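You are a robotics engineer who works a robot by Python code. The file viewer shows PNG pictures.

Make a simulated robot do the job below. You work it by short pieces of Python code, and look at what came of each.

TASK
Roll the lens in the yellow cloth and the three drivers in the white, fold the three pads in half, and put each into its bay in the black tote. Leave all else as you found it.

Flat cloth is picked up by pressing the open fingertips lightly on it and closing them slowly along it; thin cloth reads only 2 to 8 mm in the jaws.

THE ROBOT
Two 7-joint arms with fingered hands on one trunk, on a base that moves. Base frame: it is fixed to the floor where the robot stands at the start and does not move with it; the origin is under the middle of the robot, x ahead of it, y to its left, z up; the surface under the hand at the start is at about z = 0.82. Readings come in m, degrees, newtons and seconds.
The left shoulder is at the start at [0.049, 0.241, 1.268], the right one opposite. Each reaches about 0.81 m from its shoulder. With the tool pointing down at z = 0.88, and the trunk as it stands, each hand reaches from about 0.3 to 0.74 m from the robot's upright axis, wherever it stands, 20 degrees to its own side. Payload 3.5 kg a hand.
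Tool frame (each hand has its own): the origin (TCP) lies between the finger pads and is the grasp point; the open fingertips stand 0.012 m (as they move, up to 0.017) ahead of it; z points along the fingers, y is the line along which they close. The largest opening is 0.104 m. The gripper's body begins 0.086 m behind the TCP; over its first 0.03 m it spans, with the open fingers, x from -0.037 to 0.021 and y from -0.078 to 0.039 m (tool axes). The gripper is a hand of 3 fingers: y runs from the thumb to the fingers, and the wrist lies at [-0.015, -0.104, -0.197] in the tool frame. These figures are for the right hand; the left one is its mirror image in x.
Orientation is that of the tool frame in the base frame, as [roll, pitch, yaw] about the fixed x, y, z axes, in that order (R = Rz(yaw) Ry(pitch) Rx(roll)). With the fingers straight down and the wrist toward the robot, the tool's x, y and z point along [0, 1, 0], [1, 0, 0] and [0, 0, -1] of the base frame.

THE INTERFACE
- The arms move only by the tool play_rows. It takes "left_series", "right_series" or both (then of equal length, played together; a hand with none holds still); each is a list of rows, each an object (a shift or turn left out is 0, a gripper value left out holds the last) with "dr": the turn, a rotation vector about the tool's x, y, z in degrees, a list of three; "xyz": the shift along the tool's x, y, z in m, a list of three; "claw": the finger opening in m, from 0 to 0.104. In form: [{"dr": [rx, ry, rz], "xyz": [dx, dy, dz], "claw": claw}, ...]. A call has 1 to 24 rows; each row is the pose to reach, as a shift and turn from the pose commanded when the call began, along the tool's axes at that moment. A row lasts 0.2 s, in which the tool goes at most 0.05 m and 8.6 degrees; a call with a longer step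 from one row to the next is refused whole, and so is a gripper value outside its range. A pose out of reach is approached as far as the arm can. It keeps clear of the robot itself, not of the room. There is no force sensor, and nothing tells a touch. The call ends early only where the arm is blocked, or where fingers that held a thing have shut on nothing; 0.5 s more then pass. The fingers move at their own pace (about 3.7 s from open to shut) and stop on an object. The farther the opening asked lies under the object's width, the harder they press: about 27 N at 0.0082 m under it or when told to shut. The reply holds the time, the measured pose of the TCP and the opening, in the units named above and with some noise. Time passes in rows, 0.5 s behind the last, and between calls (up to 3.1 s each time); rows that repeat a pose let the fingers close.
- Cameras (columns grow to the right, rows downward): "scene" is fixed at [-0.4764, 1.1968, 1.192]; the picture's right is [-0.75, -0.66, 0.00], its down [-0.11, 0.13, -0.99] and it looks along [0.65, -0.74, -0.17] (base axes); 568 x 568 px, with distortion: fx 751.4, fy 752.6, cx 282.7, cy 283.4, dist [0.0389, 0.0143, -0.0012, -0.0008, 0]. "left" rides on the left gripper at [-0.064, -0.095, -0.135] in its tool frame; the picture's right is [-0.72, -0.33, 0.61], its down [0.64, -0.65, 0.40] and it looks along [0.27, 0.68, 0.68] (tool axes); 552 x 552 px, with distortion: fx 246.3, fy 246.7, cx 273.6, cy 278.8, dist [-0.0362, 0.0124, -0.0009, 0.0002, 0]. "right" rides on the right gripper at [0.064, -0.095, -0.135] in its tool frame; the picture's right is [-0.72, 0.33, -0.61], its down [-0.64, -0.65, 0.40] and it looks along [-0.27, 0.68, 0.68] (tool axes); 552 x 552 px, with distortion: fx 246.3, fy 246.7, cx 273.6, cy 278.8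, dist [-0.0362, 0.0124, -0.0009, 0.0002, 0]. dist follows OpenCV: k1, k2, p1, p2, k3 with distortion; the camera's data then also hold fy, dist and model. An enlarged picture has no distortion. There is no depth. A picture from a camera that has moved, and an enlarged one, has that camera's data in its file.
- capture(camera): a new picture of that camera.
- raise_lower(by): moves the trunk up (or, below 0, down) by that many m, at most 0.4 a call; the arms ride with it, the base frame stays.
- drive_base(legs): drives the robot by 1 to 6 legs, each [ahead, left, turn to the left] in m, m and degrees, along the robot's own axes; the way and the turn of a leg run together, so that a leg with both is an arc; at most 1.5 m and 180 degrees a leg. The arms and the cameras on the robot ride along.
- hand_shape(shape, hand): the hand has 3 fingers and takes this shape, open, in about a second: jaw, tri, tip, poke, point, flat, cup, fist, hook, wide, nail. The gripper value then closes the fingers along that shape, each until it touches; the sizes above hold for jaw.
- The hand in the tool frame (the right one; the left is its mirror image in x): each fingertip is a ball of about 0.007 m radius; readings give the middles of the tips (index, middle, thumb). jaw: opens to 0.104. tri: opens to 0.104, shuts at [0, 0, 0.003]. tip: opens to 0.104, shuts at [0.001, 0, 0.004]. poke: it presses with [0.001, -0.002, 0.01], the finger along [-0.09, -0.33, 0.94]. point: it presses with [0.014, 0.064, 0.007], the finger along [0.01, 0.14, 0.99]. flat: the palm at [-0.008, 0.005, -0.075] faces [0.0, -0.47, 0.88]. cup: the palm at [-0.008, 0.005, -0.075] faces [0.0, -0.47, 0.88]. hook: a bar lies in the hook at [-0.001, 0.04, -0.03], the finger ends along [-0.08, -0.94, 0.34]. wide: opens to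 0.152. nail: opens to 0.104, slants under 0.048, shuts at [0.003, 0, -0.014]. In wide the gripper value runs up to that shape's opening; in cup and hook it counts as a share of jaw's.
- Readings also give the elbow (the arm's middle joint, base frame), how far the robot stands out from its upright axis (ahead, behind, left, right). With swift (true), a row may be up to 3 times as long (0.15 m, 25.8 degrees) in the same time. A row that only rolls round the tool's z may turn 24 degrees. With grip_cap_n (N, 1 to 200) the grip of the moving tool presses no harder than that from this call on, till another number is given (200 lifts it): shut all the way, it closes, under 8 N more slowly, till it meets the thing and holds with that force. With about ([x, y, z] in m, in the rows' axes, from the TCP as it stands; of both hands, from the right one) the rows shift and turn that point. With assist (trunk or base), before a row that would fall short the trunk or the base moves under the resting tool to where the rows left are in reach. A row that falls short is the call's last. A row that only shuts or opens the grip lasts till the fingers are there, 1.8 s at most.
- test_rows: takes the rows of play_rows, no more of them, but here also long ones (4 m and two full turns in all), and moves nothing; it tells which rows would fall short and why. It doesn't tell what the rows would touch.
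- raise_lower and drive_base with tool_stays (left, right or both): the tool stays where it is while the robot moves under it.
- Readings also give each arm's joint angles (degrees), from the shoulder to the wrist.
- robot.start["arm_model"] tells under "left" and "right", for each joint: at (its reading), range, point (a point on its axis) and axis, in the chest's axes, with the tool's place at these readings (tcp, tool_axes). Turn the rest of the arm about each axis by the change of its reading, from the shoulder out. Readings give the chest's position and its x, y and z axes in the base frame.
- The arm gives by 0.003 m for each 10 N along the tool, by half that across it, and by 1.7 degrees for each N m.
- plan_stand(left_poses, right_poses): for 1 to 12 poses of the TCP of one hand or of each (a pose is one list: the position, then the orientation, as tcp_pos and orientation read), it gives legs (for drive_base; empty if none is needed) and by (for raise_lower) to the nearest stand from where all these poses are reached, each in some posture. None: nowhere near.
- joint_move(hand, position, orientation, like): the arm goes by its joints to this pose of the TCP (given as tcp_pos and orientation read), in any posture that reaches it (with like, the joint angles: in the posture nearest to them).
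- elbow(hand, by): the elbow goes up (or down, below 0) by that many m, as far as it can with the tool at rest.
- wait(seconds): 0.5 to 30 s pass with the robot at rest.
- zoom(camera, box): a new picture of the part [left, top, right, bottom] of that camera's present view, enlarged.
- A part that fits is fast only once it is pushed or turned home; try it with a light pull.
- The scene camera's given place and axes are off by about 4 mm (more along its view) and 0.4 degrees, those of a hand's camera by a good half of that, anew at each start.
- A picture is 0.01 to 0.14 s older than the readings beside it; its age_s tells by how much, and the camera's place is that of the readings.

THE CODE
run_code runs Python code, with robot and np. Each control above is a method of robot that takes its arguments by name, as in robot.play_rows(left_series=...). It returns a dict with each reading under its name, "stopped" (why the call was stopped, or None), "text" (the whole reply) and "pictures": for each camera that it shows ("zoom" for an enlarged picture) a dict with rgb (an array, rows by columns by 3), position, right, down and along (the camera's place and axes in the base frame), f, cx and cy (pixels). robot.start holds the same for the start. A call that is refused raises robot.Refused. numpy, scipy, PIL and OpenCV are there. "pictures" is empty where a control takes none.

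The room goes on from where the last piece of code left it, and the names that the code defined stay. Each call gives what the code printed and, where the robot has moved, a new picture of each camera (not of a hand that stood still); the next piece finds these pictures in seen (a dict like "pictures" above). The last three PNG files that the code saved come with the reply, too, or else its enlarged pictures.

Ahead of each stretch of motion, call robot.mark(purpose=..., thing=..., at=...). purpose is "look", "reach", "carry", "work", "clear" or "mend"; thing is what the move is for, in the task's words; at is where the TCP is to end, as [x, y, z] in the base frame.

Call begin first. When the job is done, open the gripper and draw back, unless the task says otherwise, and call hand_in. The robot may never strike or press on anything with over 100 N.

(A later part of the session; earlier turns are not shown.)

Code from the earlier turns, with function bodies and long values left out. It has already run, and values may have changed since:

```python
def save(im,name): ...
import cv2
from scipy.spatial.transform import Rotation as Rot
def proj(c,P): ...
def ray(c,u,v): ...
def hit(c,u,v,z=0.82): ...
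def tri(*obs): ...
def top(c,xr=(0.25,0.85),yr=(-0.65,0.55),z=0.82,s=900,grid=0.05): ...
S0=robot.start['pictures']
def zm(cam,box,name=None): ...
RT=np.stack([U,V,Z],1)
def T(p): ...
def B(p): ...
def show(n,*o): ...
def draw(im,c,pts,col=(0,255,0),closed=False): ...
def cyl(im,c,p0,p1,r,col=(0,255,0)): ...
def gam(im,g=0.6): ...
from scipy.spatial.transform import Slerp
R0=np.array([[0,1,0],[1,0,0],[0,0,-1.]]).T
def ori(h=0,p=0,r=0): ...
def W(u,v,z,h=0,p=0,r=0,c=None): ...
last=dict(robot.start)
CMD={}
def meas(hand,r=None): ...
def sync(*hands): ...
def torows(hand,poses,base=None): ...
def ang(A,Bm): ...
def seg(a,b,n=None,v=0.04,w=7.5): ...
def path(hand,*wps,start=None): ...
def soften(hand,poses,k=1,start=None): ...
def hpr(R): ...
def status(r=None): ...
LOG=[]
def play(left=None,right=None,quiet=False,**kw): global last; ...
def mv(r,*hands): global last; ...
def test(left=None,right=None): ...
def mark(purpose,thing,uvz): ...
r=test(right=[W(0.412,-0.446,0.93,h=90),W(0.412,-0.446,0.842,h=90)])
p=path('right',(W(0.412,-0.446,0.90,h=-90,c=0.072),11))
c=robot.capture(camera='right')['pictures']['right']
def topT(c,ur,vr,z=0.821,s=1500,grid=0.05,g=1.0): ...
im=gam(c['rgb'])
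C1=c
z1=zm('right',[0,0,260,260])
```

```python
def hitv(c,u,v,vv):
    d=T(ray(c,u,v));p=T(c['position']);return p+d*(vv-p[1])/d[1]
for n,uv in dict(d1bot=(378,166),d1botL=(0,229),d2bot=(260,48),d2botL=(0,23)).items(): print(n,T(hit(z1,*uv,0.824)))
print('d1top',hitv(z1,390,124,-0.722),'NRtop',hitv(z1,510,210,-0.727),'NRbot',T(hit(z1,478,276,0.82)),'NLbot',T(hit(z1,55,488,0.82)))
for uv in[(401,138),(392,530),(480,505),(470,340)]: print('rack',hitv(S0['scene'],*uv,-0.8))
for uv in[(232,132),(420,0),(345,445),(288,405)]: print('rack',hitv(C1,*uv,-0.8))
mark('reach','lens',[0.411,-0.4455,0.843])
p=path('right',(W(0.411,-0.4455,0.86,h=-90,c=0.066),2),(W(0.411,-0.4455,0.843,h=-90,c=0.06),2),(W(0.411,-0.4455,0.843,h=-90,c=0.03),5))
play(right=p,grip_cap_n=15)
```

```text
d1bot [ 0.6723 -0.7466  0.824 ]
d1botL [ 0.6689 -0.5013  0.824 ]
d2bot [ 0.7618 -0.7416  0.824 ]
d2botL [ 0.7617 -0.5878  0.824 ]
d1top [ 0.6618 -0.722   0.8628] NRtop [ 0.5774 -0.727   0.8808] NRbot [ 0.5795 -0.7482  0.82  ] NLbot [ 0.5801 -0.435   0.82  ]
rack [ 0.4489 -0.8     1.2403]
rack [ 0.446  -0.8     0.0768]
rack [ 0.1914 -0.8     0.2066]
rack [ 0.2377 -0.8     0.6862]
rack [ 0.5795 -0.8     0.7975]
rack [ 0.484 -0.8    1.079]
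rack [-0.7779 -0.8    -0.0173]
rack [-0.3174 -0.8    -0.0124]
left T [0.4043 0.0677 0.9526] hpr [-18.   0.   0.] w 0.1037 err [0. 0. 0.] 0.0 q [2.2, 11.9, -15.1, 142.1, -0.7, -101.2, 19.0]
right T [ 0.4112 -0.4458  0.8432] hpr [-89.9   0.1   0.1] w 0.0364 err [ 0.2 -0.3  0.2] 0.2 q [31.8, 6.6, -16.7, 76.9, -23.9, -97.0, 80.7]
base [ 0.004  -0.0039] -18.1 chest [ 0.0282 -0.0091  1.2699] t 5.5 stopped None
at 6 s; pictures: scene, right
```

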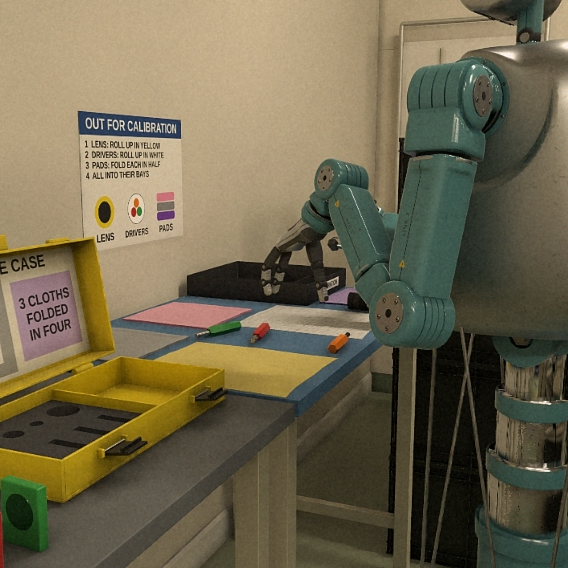

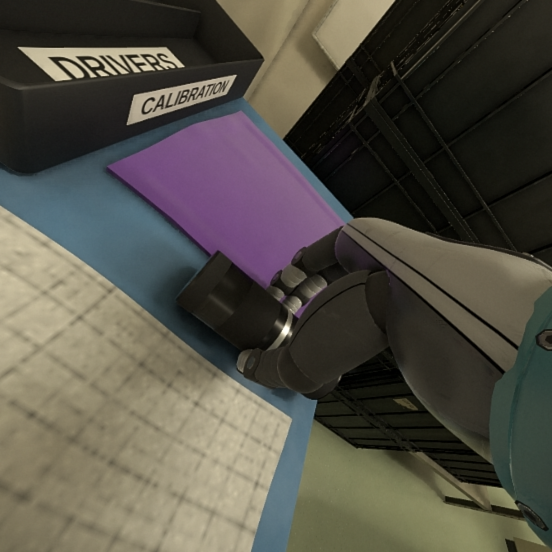

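```python
print(last['right_fingertips'])
z1=zm('right',[160,230,360,430]); im=gam(z1['rgb']); cyl(im,z1,B([0.351,-0.4455,0.842]),B([0.471,-0.4455,0.842]),0.022)
def tips(hand,r=None):
    r=r or last; p,R=meas(hand,r); return np.array([p+R@np.array(t) for t in r[hand+'_fingertips']])
for t in tips('right'): cv2.circle(im,tuple(int(x) for x in proj(z1,t)),3,(255,0,0),-1)
print(T(tips('right')))
save(im,'a.png')
```

```text
[[0.0057, 0.0243, 0.0037], [-0.0117, 0.0263, 0.0031], [-0.0001, -0.0268, 0.0047]]
[[ 0.4169 -0.4701  0.8396]
 [ 0.3995 -0.4721  0.8401]
 [ 0.411  -0.419   0.8385]]
at 6 s; pictures: a.png
```

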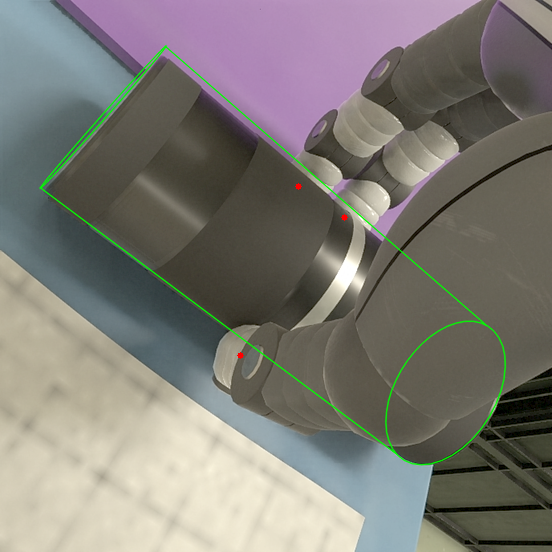

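```python
from scipy.optimize import least_squares
AM=robot.start['arm_model']
def fk(hand,q):
    m=AM[hand]; R=np.eye(3); t=np.zeros(3); pts=[]
    for i in range(7):
        a=np.array(m['axis'][i]);a=a/np.linalg.norm(a);p=np.array(m['point'][i]); pts.append(R@p+t)
        Ri=Rot.from_rotvec(a*np.radians(q[i]-m['at'][i])).as_matrix()
        t=R@(p-Ri@p)+t; R=R@Ri
    return R@np.array(m['tcp'])+t,R@np.array(m['tool_axes']).T,np.array(pts)
def chest(r=None):
    r=r or last; return np.array(r['chest position']),np.array(r['chest axes']).T
def chest_at(u,v,h,dz=0,fwd=0.0245,pitch=4.7):
    Rz=RT@Rot.from_euler('z',h,degrees=True).as_matrix()
    return B([u,v,1.27+dz])+Rz@np.array([fwd,0,0]),Rz@Rot.from_euler('y',pitch,degrees=True).as_matrix()
def ik(hand,pose,ch=None,q0=None,reg=0.002):
    cp,cR=ch or chest(); p=cR.T@(pose[0]-cp); R=cR.T@pose[1]
    rg=np.array(AM[hand]['range']); q0=np.clip(np.array(q0 if q0 is not None else last[hand+'_joint angles'],float),rg[:,0]+1.1,rg[:,1]-1.1)
    def f(q):
        a,b,_=fk(hand,q); return np.r_[(a-p)*100,Rot.from_matrix(b@R.T).as_rotvec()*20,(q-q0)*reg]
    s=least_squares(f,q0,bounds=(rg[:,0]+1,rg[:,1]-1)); a,b,pts=fk(hand,s.x)
    return s.x,np.linalg.norm(a-p),ang(b,R),T(cp+cR@pts[3])
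def ikseq(hand,poses,ch=None,q0=None):
    for w in poses:
        q0,e,a,el=ik(hand,w,ch,q0); print(hand,T(w[0]),hpr(w[1]),np.round(q0),'err %.3f %.1f'%(e,a),'elbow',np.round(el,2))
for h in('left','right'):
    a,b,_=fk(h,last[h+'_joint angles']);cp,cR=chest();print(cp+cR@a-meas(h)[0],ang(cR@b,meas(h)[1]))
def relpose(w,u,v,h):
    b=last['robot x, y, heading']; Rn=Rot.from_euler('z',b[2],degrees=True).as_matrix(); Rf=Rot.from_euler('z',h+18,degrees=True).as_matrix()
    M=Rn@Rf.T; return (np.array([b[0],b[1],0])+M@(w[0]-B([u,v,0])),M@w[1],w[2])
VY=0.127
Rs=[W(0.482,VY,0.845),W(0.382,VY-0.09,0.832),W(0.45,VY-0.09,0.89,p=-15),W(0.52,VY-0.09,0.86,p=-30),W(0.48,VY,0.845,p=30),W(0.52,VY,0.845,p=-45),W(0.65,VY,0.845,p=-45),W(0.65,VY,0.845,p=30)]
for bu in(0.0,0.05):
    ikseq('right',Rs,chest_at(bu,VY,0),q0=AM['right']['at'])
    test(right=[relpose(w,bu,VY,0) for w in Rs])
```

```text
[-0.0001 -0.     -0.0003] 0.06044856194285145
[ 0.0002 -0.      0.0002] 0.06207131369863198
right [0.482 0.127 0.845] [-0. -0.  0.] [ 28.  -2. -45.  87. -11. -78.  46.] err 0.000 0.0 elbow [ 0.18 -0.08  1.  ]
right [0.382 0.037 0.832] [-0. -0.  0.] [ 10.  16. -44. 115. -11. -81.  47.] err 0.000 0.0 elbow [ 0.09 -0.18  0.98]
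right [0.45  0.037 0.89 ] [ -0. -15.   0.] [ 30.   8. -34. 101.   8. -99.  36.] err 0.000 0.0 elbow [ 0.19 -0.14  1.01]
right [0.52  0.037 0.86 ] [ -0. -30.   0.] [ 49.  -1. -30.  58.  16. -92.  26.] err 0.000 0.0 elbow [ 0.27 -0.09  1.07]
right [0.48  0.127 0.845] [-0. 30.  0.] [ 22.   7. -61.  90. -45. -64.  76.] err 0.000 0.0 elbow [ 0.15 -0.13  0.98]
right [0.52  0.127 0.845] [ -0. -45.   0.] [ 68. -20. -19.  11.  11. -78.  24.] err 0.018 5.7 elbow [ 0.31 -0.    1.16]
right [0.65  0.127 0.845] [ -0. -45.   0.] [ 70. -16. -22.  11.  15. -64.  23.] err 0.074 21.6 elbow [ 0.32 -0.02  1.17]
right [0.65  0.127 0.845] [-0. 30.  0.] [ 44.  -9. -48.  41. -46. -38.  82.] err 0.000 0.0 elbow [ 0.25 -0.04  1.05]
right hand would fall short: row 6, 7, 8 (row 6: the arm is stretched; short by 0.006 m and 9.0 degrees; another posture of the arm reaches the last pose; with assist the robot looks for a place from which the rows are in reach)
right fingertips at the last pose, as now bent (base frame): [[0.679, 0.002, 0.854], [0.68, -0.015, 0.854], [0.633, -0.004, 0.829]]
right [0.482 0.127 0.845] [-0. -0.  0.] [ 22.   1. -48.  97. -14. -83.  48.] err 0.000 0.0 elbow [ 0.2  -0.1   0.98]
right [0.382 0.037 0.832] [-0. -0.  0.] [  4.  20. -48. 122. -16. -83.  51.] err 0.000 0.0 elbow [ 0.11 -0.2   0.98]
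right [0.45  0.037 0.89 ] [ -0. -15.   0.] [  23.   10.  -37.  112.    6. -103.   39.] err 0.000 0.0 elbow [ 0.21 -0.15  0.99]
right [0.52  0.037 0.86 ] [ -0. -30.   0.] [  39.    2.  -31.   77.   16. -100.   30.] err 0.000 0.0 elbow [ 0.29 -0.11  1.03]
right [0.48  0.127 0.845] [-0. 30.  0.] [ 19.  11. -68.  97. -47. -71.  79.] err 0.000 0.0 elbow [ 0.18 -0.14  0.98]
right [0.52  0.127 0.845] [ -0. -45.   0.] [ 60. -19. -22.  23.  12. -88.  26.] err 0.000 0.0 elbow [ 0.34 -0.01  1.13]
right [0.65  0.127 0.845] [ -0. -45.   0.] [ 70. -17. -23.  11.  16. -69.  23.] err 0.051 15.5 elbow [ 0.36 -0.01  1.17]
right [0.65  0.127 0.845] [-0. 30.  0.] [ 33.  -5. -46.  62. -45. -45.  73.] err 0.000 0.0 elbow [ 0.25 -0.07  1.01]
right hand would fall short: row 7, 8 (row 7: the arm is stretched; short by 0.125 m and 0.0 degrees; another posture of the arm reaches the last pose; with assist the robot looks for a place from which the rows are in reach)
right fingertips at the last pose, as now bent (base frame): [[0.629, 0.002, 0.854], [0.63, -0.015, 0.854], [0.583, -0.004, 0.829]]
at 6 s; pictures: scene
```

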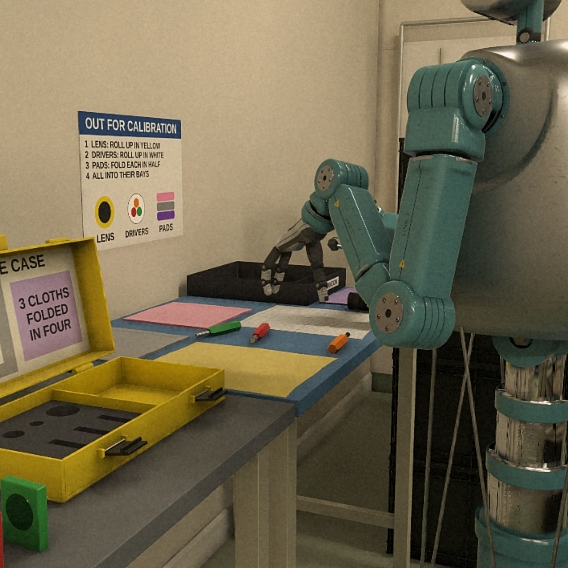

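```python
bu=0.08
for d in(0.085,0.095,0.105):
    Rs=[W(0.382,VY-d,0.9),W(0.382,VY-d,0.832),W(0.45,VY-d,0.89,p=-15),W(0.52,VY-d,0.86,p=-30)]
    Ls=[W(0.382,VY+d,0.9),W(0.382,VY+d,0.832),W(0.45,VY+d,0.89,p=-15),W(0.52,VY+d,0.86,p=-30)]
    print(d);test(right=[relpose(w,bu,VY,0) for w in Rs],left=[relpose(w,bu,VY,0) for w in Ls])
ikseq('right',Rs+[W(0.482,VY,0.845,p=30),W(0.52,VY,0.845,p=-45),W(0.42,VY,0.80,p=28),W(0.72,VY,0.80,p=28)],chest_at(bu,VY,0),q0=AM['right']['at'])
```

```text
0.085
every row is in reach
left fingertips at the last pose, as now bent (base frame): [[0.494, 0.076, 0.828], [0.494, 0.093, 0.827], [0.393, 0.082, 0.888]]
right fingertips at the last pose, as now bent (base frame): [[0.465, -0.082, 0.844], [0.465, -0.099, 0.843], [0.42, -0.088, 0.871]]
0.095
every row is in reach
left fingertips at the last pose, as now bent (base frame): [[0.494, 0.086, 0.828], [0.494, 0.103, 0.827], [0.393, 0.092, 0.888]]
right fingertips at the last pose, as now bent (base frame): [[0.465, -0.092, 0.844], [0.465, -0.109, 0.843], [0.42, -0.098, 0.871]]
0.105
every row is in reach
left fingertips at the last pose, as now bent (base frame): [[0.494, 0.096, 0.828], [0.494, 0.113, 0.827], [0.393, 0.102, 0.888]]
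right fingertips at the last pose, as now bent (base frame): [[0.465, -0.102, 0.844], [0.465, -0.119, 0.843], [0.42, -0.108, 0.871]]
right [0.382 0.022 0.9  ] [-0. -0.  0.] [  2.  21. -47. 139. -16. -97.  46.] err 0.000 0.0 elbow [ 0.13 -0.2   0.98]
right [0.382 0.022 0.832] [-0. -0.  0.] [ -2.  23. -48. 128. -19. -83.  52.] err 0.000 0.0 elbow [ 0.11 -0.21  0.98]
right [0.45  0.022 0.89 ] [ -0. -15.   0.] [  19.   14.  -37.  120.    6. -105.   40.] err 0.000 0.0 elbow [ 0.22 -0.17  0.99]
right [0.52  0.022 0.86 ] [ -0. -30.   0.] [  34.    6.  -31.   87.   17. -103.   31.] err 0.000 0.0 elbow [ 0.29 -0.13  1.02]
right [0.482 0.127 0.845] [-0. 30.  0.] [ 17.  12. -71. 101. -50. -74.  80.] err 0.000 0.0 elbow [ 0.2  -0.15  0.98]
right [0.52  0.127 0.845] [ -0. -45.   0.] [ 49. -14. -29.  47.  14. -99.  31.] err 0.000 0.0 elbow [ 0.34 -0.03  1.08]
right [0.42  0.127 0.8  ] [-0. 28.  0.] [ 14.  14. -80.  98. -54. -78.  89.] err 0.000 0.0 elbow [ 0.18 -0.16  0.97]
right [0.72  0.127 0.8  ] [-0. 28.  0.] [ 51. -13. -68.  21. -43. -34. 105.] err 0.000 0.0 elbow [ 0.34 -0.02  1.08]
at 6 s; pictures: scene
```

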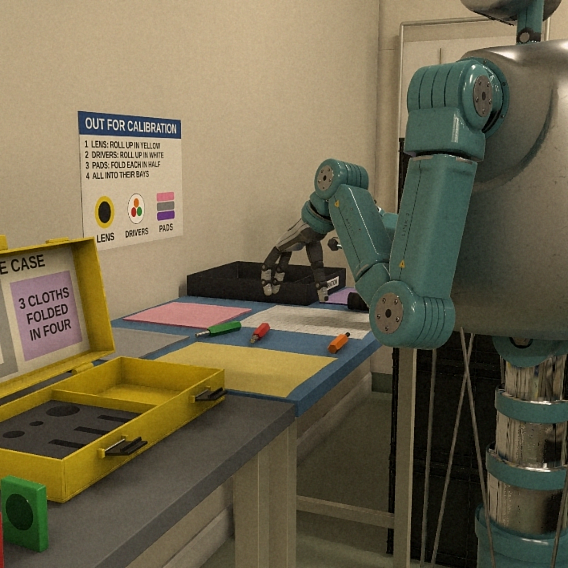

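```python
def leg_to(u,v,h):
    b=last['robot x, y, heading']; d=B([u,v,0])[:2]-np.array(b[:2]); a=np.radians(b[2]); d=np.array([[np.cos(a),np.sin(a)],[-np.sin(a),np.cos(a)]])@d
    th=np.radians(h+18-b[2])
    if abs(th)>1e-4: d=np.linalg.solve(np.array([[np.sin(th)/th,-(1-np.cos(th))/th],[(1-np.cos(th))/th,np.sin(th)/th]]),d)
    return [float(d[0]),float(d[1]),float(np.degrees(th))]
def drive(u,v,h,**kw):
    l=leg_to(u,v,h); print('leg',l); return mv(robot.drive_base(legs=[l],**kw))
mark('carry','lens',[0.482,VY,0.845])
goal=relpose(W(0.482,VY,0.905),0.08,VY,0)
up=W(0.411,-0.4455,0.885,h=-90)
p=soften('right',path('right',(up,2),(goal,13)),2)
test(right=p)
if play(right=p): drive(0.08,VY,0)
```

```text
every row is in reach
right fingertips at the last pose, as now bent (base frame): [[0.432, 0.003, 0.901], [0.433, -0.014, 0.901], [0.38, -0.003, 0.902]]
left T [0.4045 0.0676 0.9526] hpr [-18.   0.   0.] w 0.1037 err [ 0.2 -0.1  0. ] 0.0 q [2.3, 11.9, -15.1, 142.2, -0.7, -101.3, 19.0]
right T [ 0.3859 -0.129   0.9046] hpr [-17.9  -0.2  -0.2] w 0.0363 err [-0.2 -0.2 -0.4] 0.3 q [22.2, 1.6, -50.0, 111.1, -13.8, -97.2, 46.7]
base [ 0.004  -0.0039] -18.1 chest [ 0.0283 -0.0093  1.2696] t 9.1 stopped None
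leg [0.05470447747742053, 0.14183921793611884, 18.100000000000005]
left T [0.4366 0.3249 0.9524] hpr [ 0.6 -0.   0. ] w 0.1037 err [0. 0. 0.] 0.0 q [2.3, 11.8, -15.1, 142.2, -0.7, -101.3, 19.0]
right T [0.4819 0.1327 0.9049] hpr [0.6 0.1 0. ] w 0.0361 err [0. 0. 0.] 0.0 q [22.1, 1.7, -50.1, 111.4, -14.1, -96.9, 46.9]
base [0.077  0.1306] 0.6 chest [0.1047 0.1325 1.2696] t 10.8 stopped None
at 11 s; pictures: scene, right, left
```

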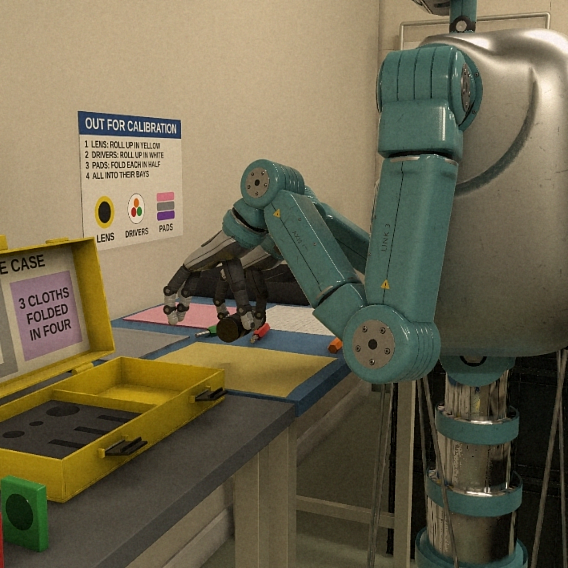

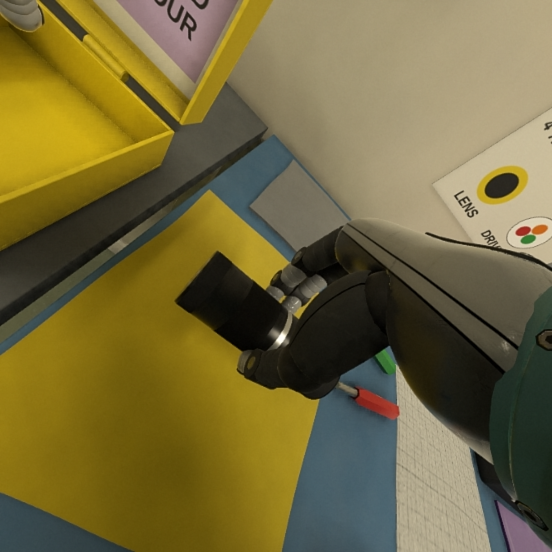

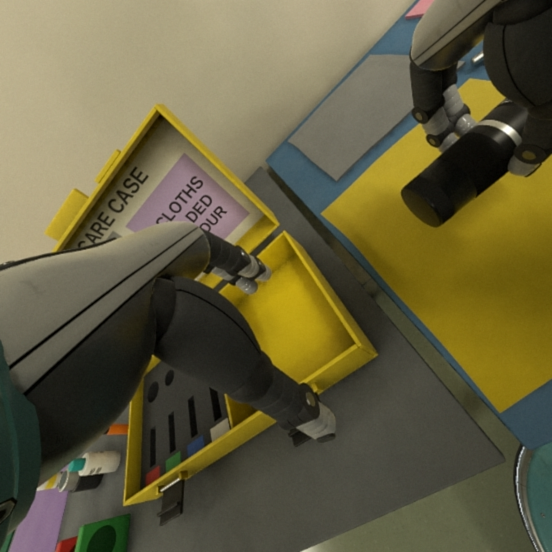

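```python
save(topT(seen['right'],(0.28,0.95),(-0.15,0.35),s=1200),'a.png');save(topT(seen['left'],(0.28,0.95),(-0.15,0.35),s=1200),'b.png')
print(T(tri((seen['right'],208,190),(seen['left'],320,214))[0]),T(tri((seen['right'],249,205),(seen['left'],336,181))[0]),T(tri((seen['right'],293,160),(seen['left'],287,141))[0]))
```

```text
[0.6465 0.2477 0.8225] [0.6652 0.1978 0.8354] [0.9005 0.1933 0.8238]
at 11 s; pictures: a.png, b.png
```

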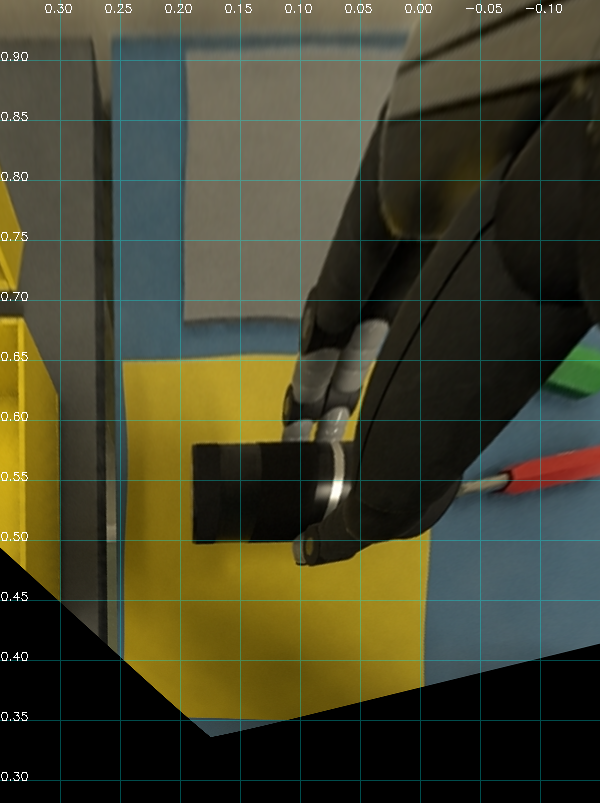

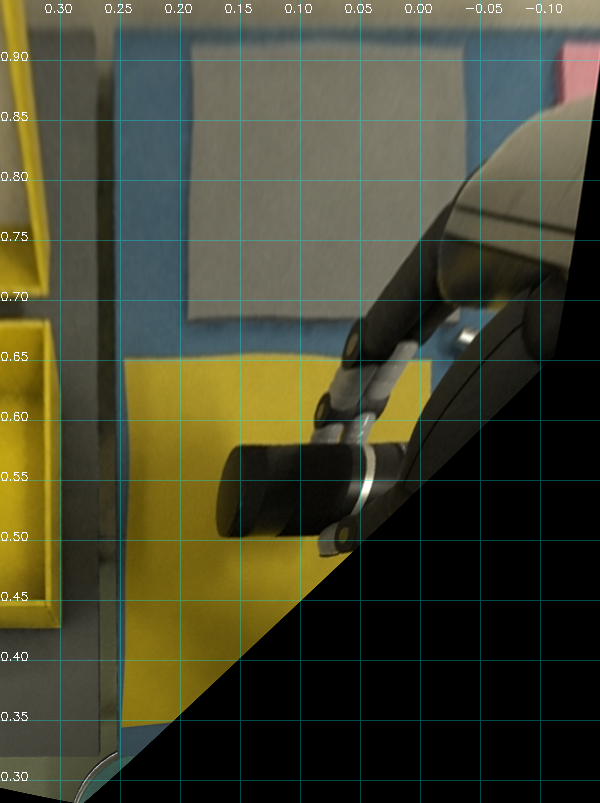

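```python
VY=0.122
mark('carry','lens',[0.482,VY,0.8445])
p=path('right',(W(0.482,VY,0.856),3),(W(0.482,VY,0.8445),3),(W(0.482,VY,0.8445,c=0.058),5))
play(right=p)
z1=zm('right',[130,200,390,460]); im=gam(z1['rgb']); cyl(im,z1,B([0.482,VY-0.06,0.843]),B([0.482,VY+0.06,0.843]),0.021); save(im,'a.png')
```

```text
left T [0.4366 0.3251 0.9526] hpr [ 0.6 -0.   0. ] w 0.1037 err [0.1 0.2 0.2] 0.0 q [2.3, 11.9, -15.1, 142.2, -0.7, -101.3, 19.0]
right T [0.482  0.1222 0.8445] hpr [0.1 0.  0. ] w 0.0581 err [-0.   0.2  0. ] 0.1 q [17.7, 4.8, -50.3, 104.7, -15.6, -85.8, 50.3]
base [0.0773 0.131 ] 0.6 chest [0.1046 0.1323 1.2696] t 14.0 stopped None
at 14 s; pictures: scene, right, a.png
```

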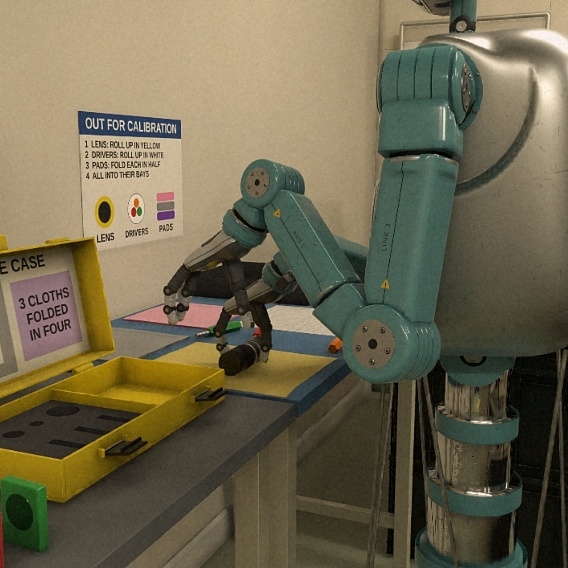

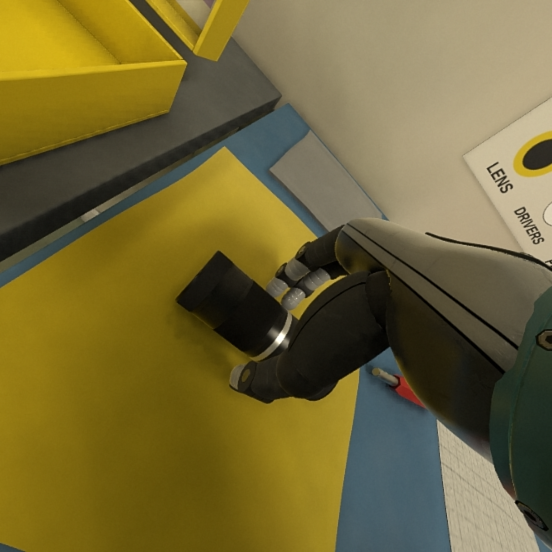

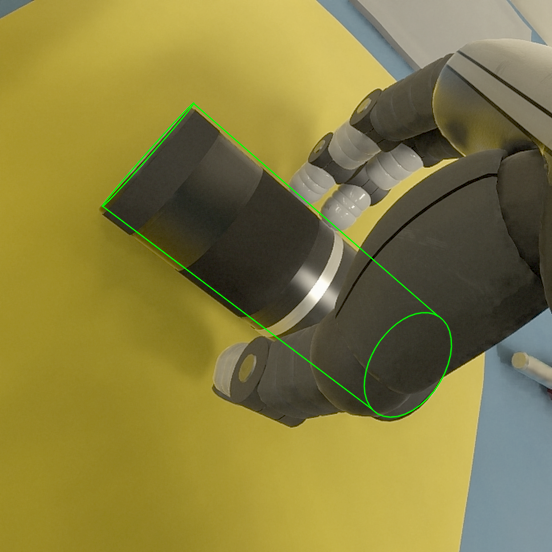

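```python
D=0.09; UP=0.383
mark('reach','yellow cloth',[UP,VY-D,0.838])
pr=soften('right',path('right',(W(0.482,VY,0.885,c=0.058),2),(W(0.40,VY-D,0.875,c=0.04),4),(W(UP,VY-D,0.85,c=0.04),3),(W(UP,VY-D,0.838,c=0.04),3)),1)
pl=soften('left',path('left',(W(0.425,0.30,0.945,c=0.04),2),(W(0.39,VY+D+0.01,0.89,c=0.04),4),(W(UP,VY+D,0.85,c=0.04),3),(W(UP,VY+D,0.838,c=0.04),3)),1)
play(left=pl,right=pr)
print(T(tips('left')),T(tips('right')))
z1=zm('right',[150,230,350,430],'a.png');z2=zm('left',[200,230,400,430],'b.png');z3=zm('scene',[190,300,330,440],'c.png')
```

```text
left T [0.3828 0.212  0.8382] hpr [ 0.1 -0.   0. ] w 0.0396 err [-0.2 -0.   0.2] 0.1 q [-5.8, 12.9, -44.1, 125.7, -23.9, -82.3, 43.0]
right T [0.383  0.0322 0.8379] hpr [ 0.1  0.  -0.1] w 0.04 err [ 0.   0.2 -0.1] 0.1 q [0.1, 23.9, -49.7, 128.4, -18.4, -85.0, 53.7]
base [0.0773 0.131 ] 0.6 chest [0.1046 0.1323 1.2699] t 16.9 stopped None
[[0.4099 0.2057 0.8348]
 [0.4099 0.2235 0.8341]
 [0.355  0.2124 0.8349]] [[0.4095 0.0381 0.8343]
 [0.4107 0.0221 0.8344]
 [0.355  0.0322 0.8345]]
at 17 s; pictures: scene, right, left, a.png, b.png, c.png
```

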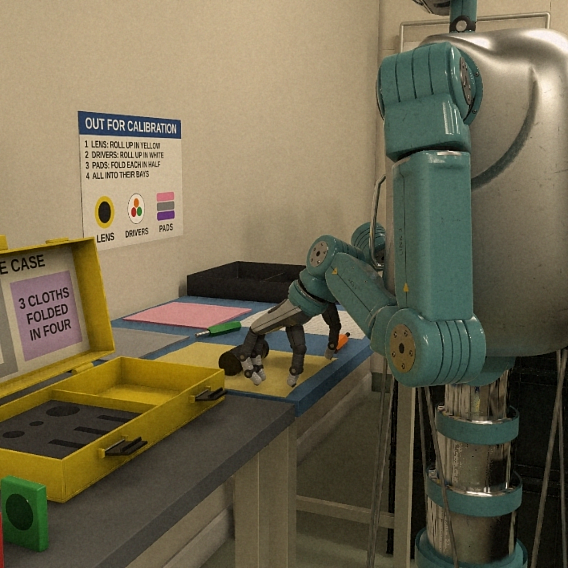

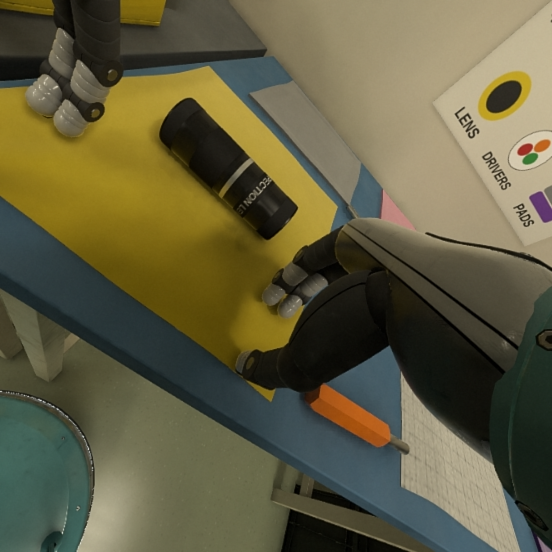

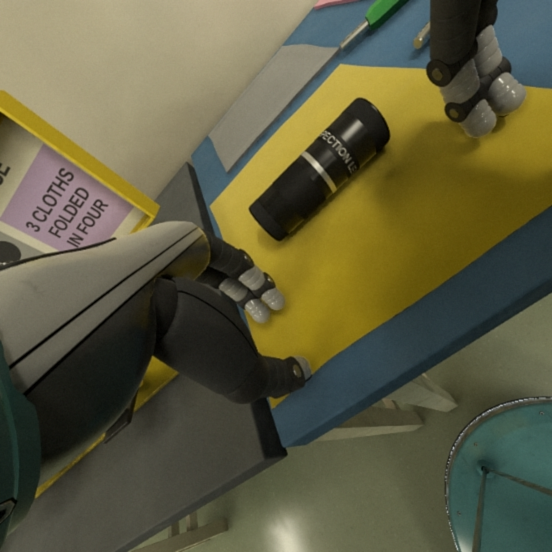

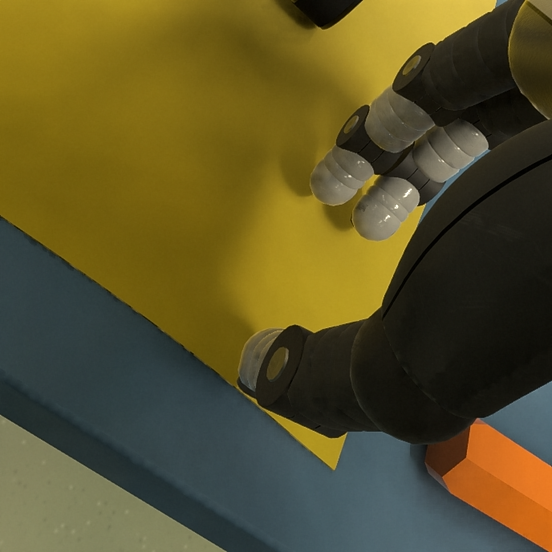

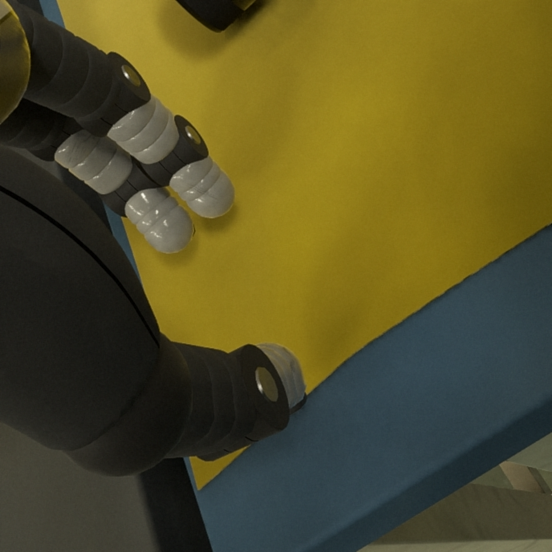

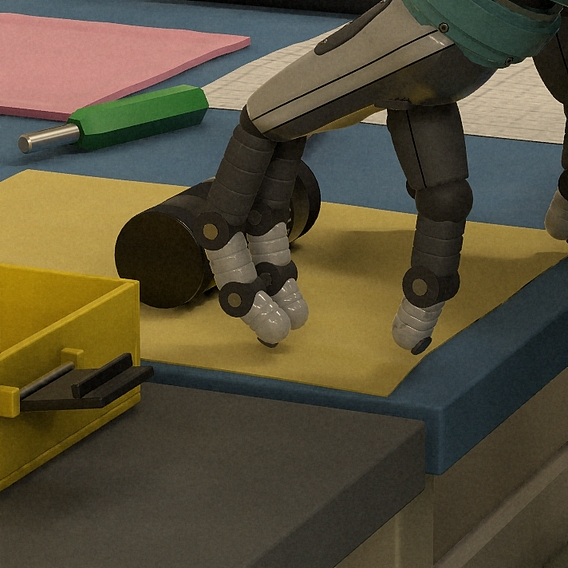

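```python
print(T(hit(z1,335,470,0.821)),T(hit(z1,230,385,0.821)),T(hit(z2,199,490,0.821)),T(hit(z2,320,385,0.821)))
UP=0.387
mark('work','yellow cloth',[UP,VY-D,0.8315])
pr=path('right',(W(UP,VY-D,0.835),1),(W(UP,VY-D,0.8315),2)); pl=path('left',(W(UP,VY+D,0.835),1),(W(UP,VY+D,0.8315),2))
play(left=pl,right=pr)
print(T(tips('left')),T(tips('right')),last['left_fingertips'],last['right_fingertips'])
z3=zm('scene',[230,345,310,425],'c.png')
```

```text
[ 0.3479 -0.0031  0.821 ] [0.3501 0.0334 0.821 ] [0.3456 0.252  0.821 ] [0.3498 0.2091 0.821 ]
left T [0.387  0.2121 0.8323] hpr [0.2 0.1 0.1] w 0.0405 err [-0.   0.1  0.8] 0.2 q [-5.5, 12.9, -43.8, 124.2, -23.7, -81.0, 43.4]
right T [0.3875 0.0321 0.8322] hpr [0.1 0.  0. ] w 0.0402 err [0.5 0.1 0.7] 0.1 q [0.4, 23.7, -49.4, 126.9, -18.0, -83.7, 53.8]
base [0.0773 0.131 ] 0.6 chest [0.1045 0.1324 1.2699] t 18.0 stopped None
[[0.414  0.2059 0.8289]
 [0.4148 0.2232 0.8285]
 [0.3592 0.2125 0.829 ]] [[0.414  0.038  0.8286]
 [0.4152 0.022  0.8287]
 [0.3595 0.0321 0.8288]] [[-0.0063, 0.027, 0.0034], [0.011, 0.0279, 0.0039], [0.0005, -0.0278, 0.0033]] [[0.0058, 0.0265, 0.0036], [-0.0102, 0.0277, 0.0035], [0.0, -0.028, 0.0034]]
at 18 s; pictures: scene, right, left, c.png
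```

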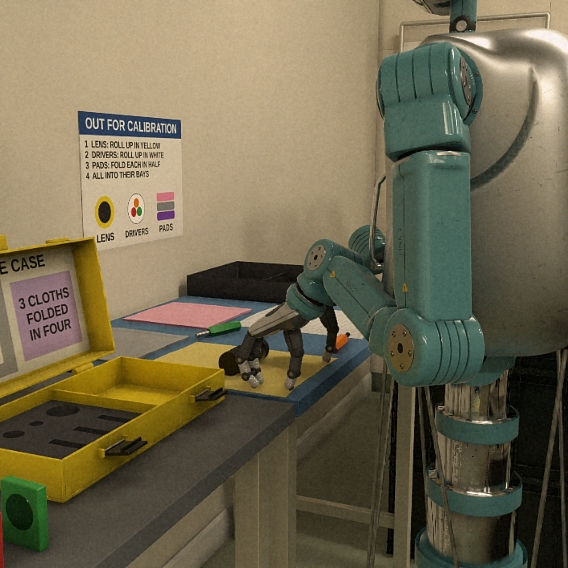

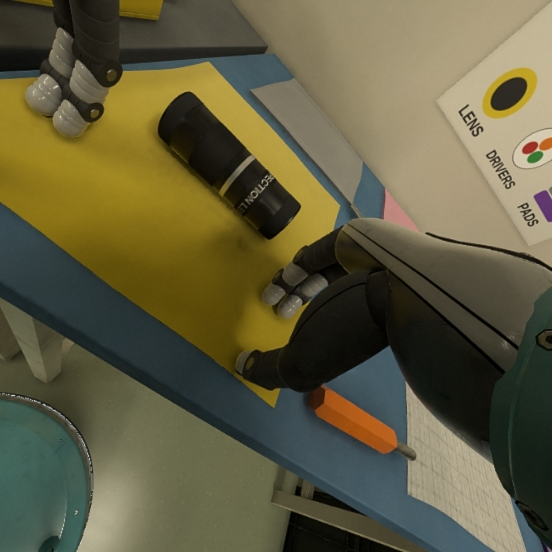

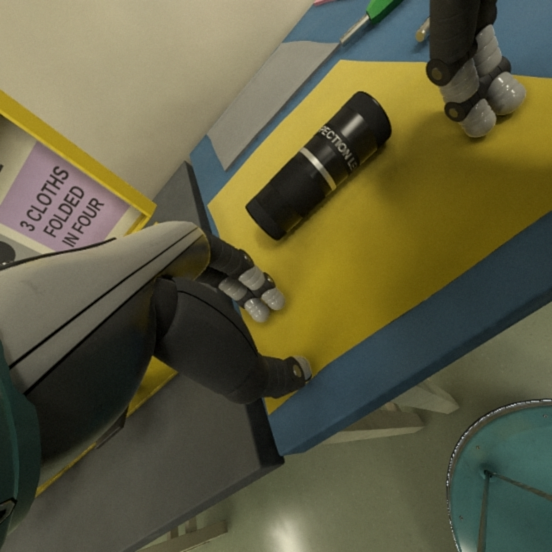

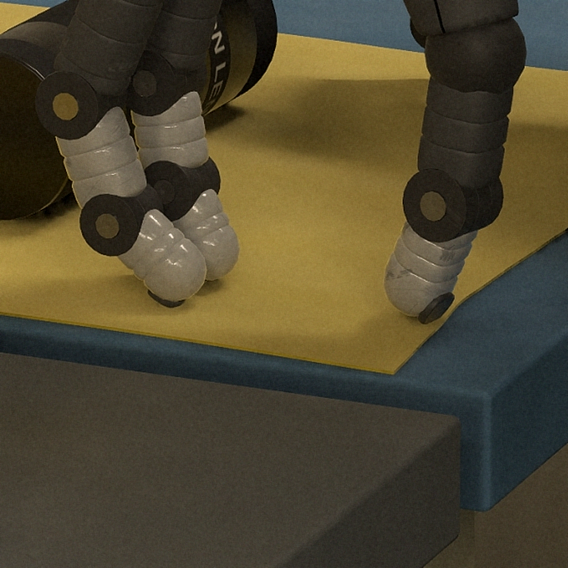

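```python
def pinch_rows(u,v,z,w0,adv,h=0,p=0,step=0.004,hold=2):
    n=int(np.floor(w0/step+1e-6)); hd=np.array([np.cos(np.radians(h)),np.sin(np.radians(h))])
    out=[W(u+hd[0]*adv*(i+1)/n,v+hd[1]*adv*(i+1)/n,z,h=h,p=p,c=max(0,w0*(1-(i+1)/n))) for i in range(n)]
    return out+[out[-1]]*hold
mark('work','yellow cloth',[UP+0.018,VY-D,0.831])
play(left=pinch_rows(UP,VY+D,0.831,0.04,0.018),right=pinch_rows(UP,VY-D,0.831,0.04,0.018),grip_cap_n=15)
print(T(tips('left')),T(tips('right')))
z1=zm('right',[130,210,350,430],'a.png');z2=zm('left',[200,210,420,430],'b.png');z3=zm('scene',[200,310,330,440],'c.png')
```

```text
left T [0.4065 0.2125 0.8333] hpr [ 0.2  0.3 -0. ] w 0.0 err [1.5 0.5 2.3] 0.4 q [-2.7, 11.9, -42.3, 122.0, -21.5, -80.9, 42.2]
right T [0.4047 0.0327 0.8322] hpr [0.1 0.  0. ] w 0.0 err [-0.3  0.7  1.2] 0.1 q [2.7, 22.7, -48.1, 124.7, -15.8, -83.3, 52.6]
base [0.0773 0.131 ] 0.6 chest [0.1043 0.1323 1.2699] t 20.9 stopped None
[[0.4097 0.2055 0.8277]
 [0.409  0.223  0.8288]
 [0.4013 0.2126 0.8287]] [[0.4065 0.0397 0.8282]
 [0.406  0.0217 0.8295]
 [0.3994 0.0322 0.8298]]
at 24 s; pictures: scene, right, left, a.png, b.png, c.png
```

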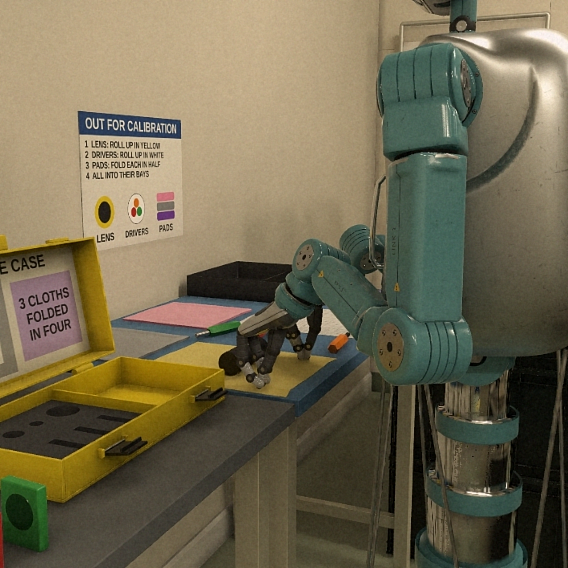

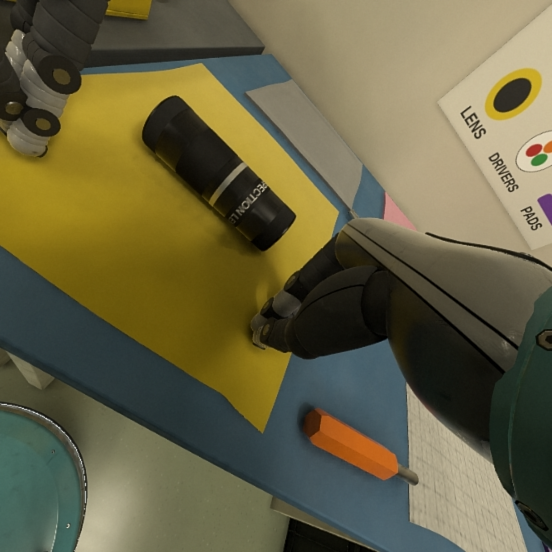

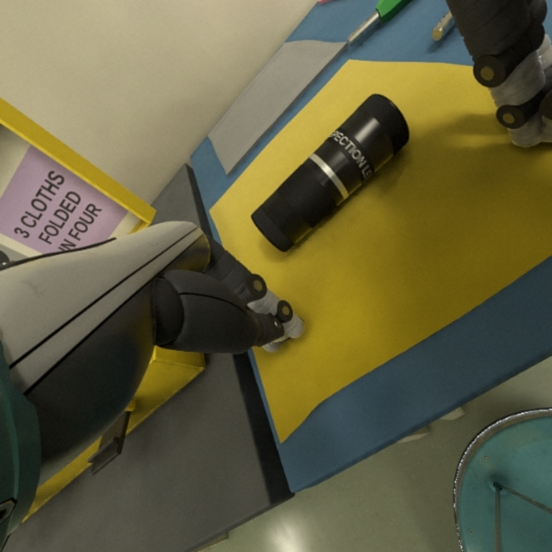

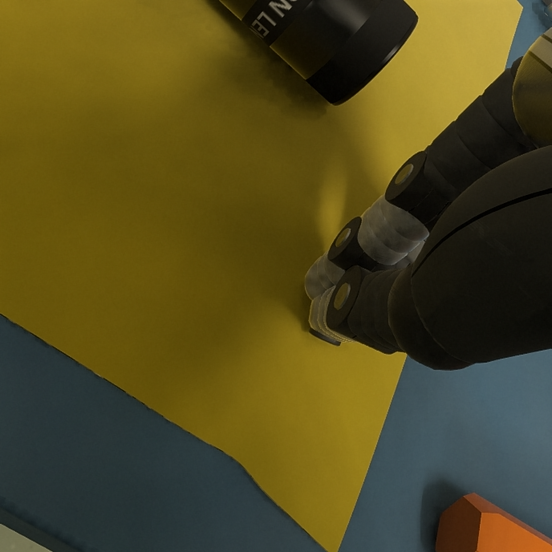

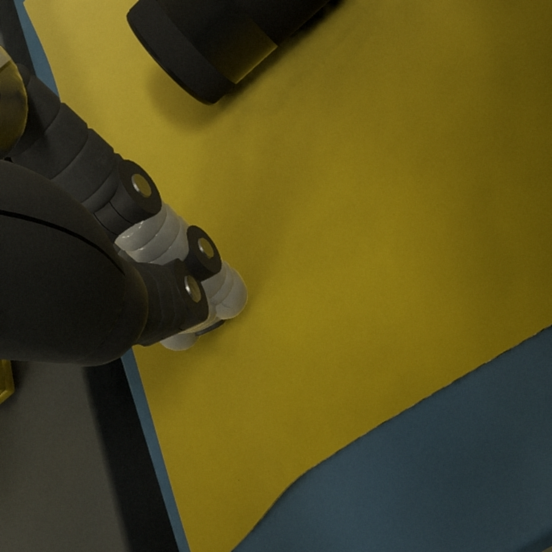

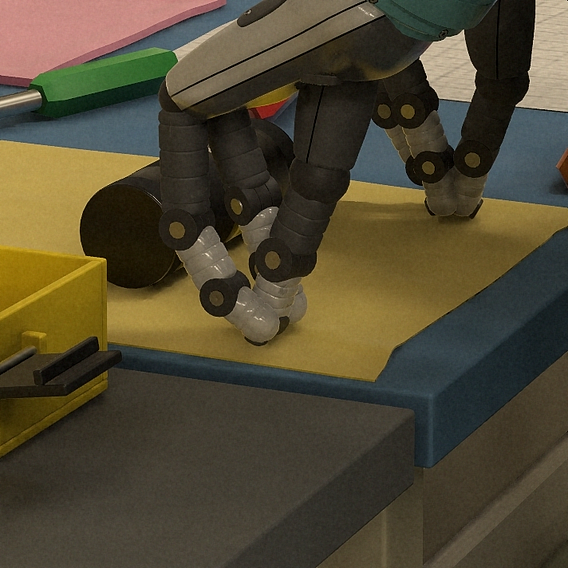

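```python
z3=zm('scene',[235,345,305,415]);save(gam(z3['rgb'],0.75),'a.png')
save(np.vstack([topT(seen['right'],(0.30,0.52),(-0.06,0.30),s=2400,grid=0.02,g=0.75),topT(seen['left'],(0.30,0.52),(-0.06,0.30),s=2400,grid=0.02,g=0.75)]),'b.png')
z4=zm('right',[0,70,95,165]);save(gam(z4['rgb'],0.7),'c.png')
```

```text
at 27 s; pictures: a.png, b.png, c.png
```

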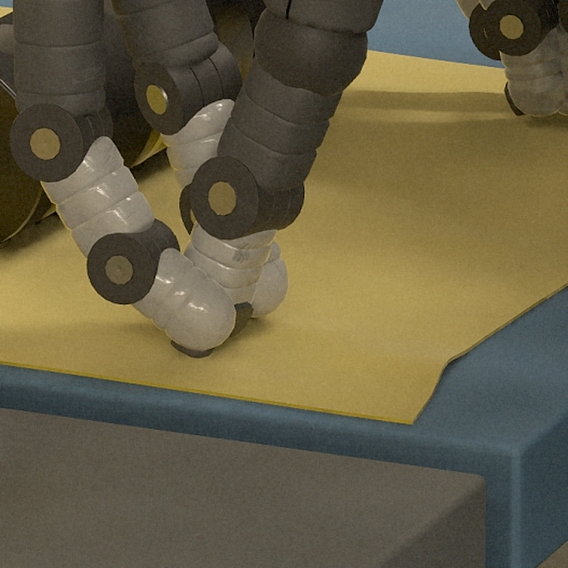

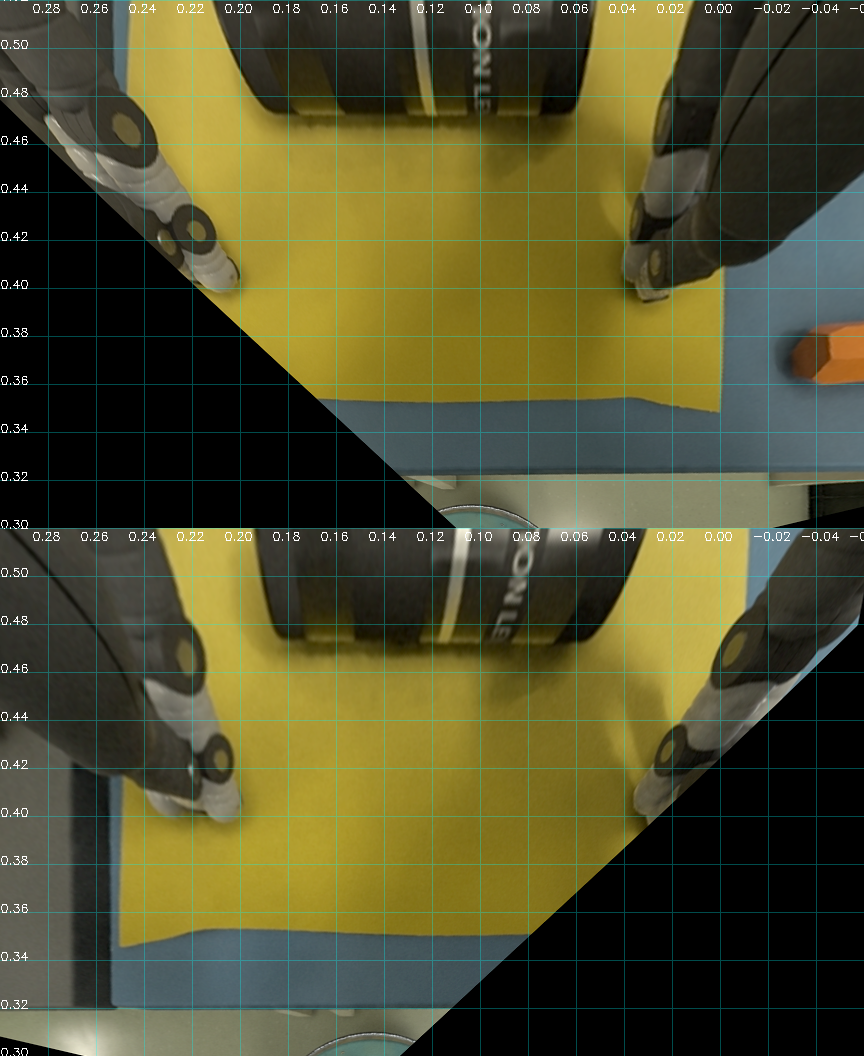

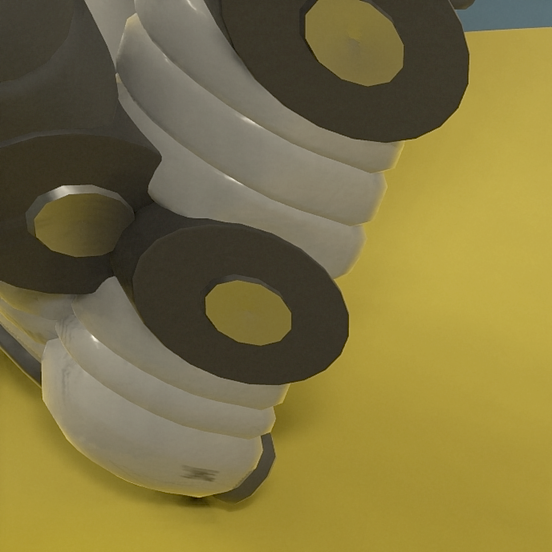

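```python
mark('mend','yellow cloth',[0.441,VY-D,0.8305])
def both(fn): return dict(left=fn('left',+1),right=fn('right',-1))
def f(h,s):
    v=VY+s*D
    return path(h,(W(0.405,v,0.842,c=0.10),2),(W(0.418,v,0.842,p=1,c=0.10),15),(W(0.418,v,0.8305,p=1,c=0.10),3))
play(**both(f))
print(T(tips('left')),T(tips('right')))
z3=zm('scene',[205,320,315,430]);save(gam(z3['rgb'],0.75),'a.png')
```

```text
left T [0.4184 0.2119 0.8313] hpr [ 0.2  1.  -0.1] w 0.0991 err [ 0.4 -0.1  0.8] 0.2 q [-1.6, 11.4, -41.6, 120.3, -21.1, -79.5, 41.9]
right T [0.4184 0.032  0.8309] hpr [0.1 0.9 0. ] w 0.0973 err [ 0.4 -0.   0.4] 0.1 q [4.5, 22.8, -48.0, 122.9, -15.2, -82.0, 52.9]
base [0.0773 0.131 ] 0.6 chest [0.1046 0.1323 1.2696] t 31.8 stopped None
[[0.4741 0.2057 0.8289]
 [0.4746 0.223  0.8282]
 [0.3612 0.2121 0.8286]] [[0.4715 0.0381 0.8268]
 [0.475  0.0208 0.8277]
 [0.3603 0.032  0.828 ]]
at 32 s; pictures: scene, right, left, a.png
```

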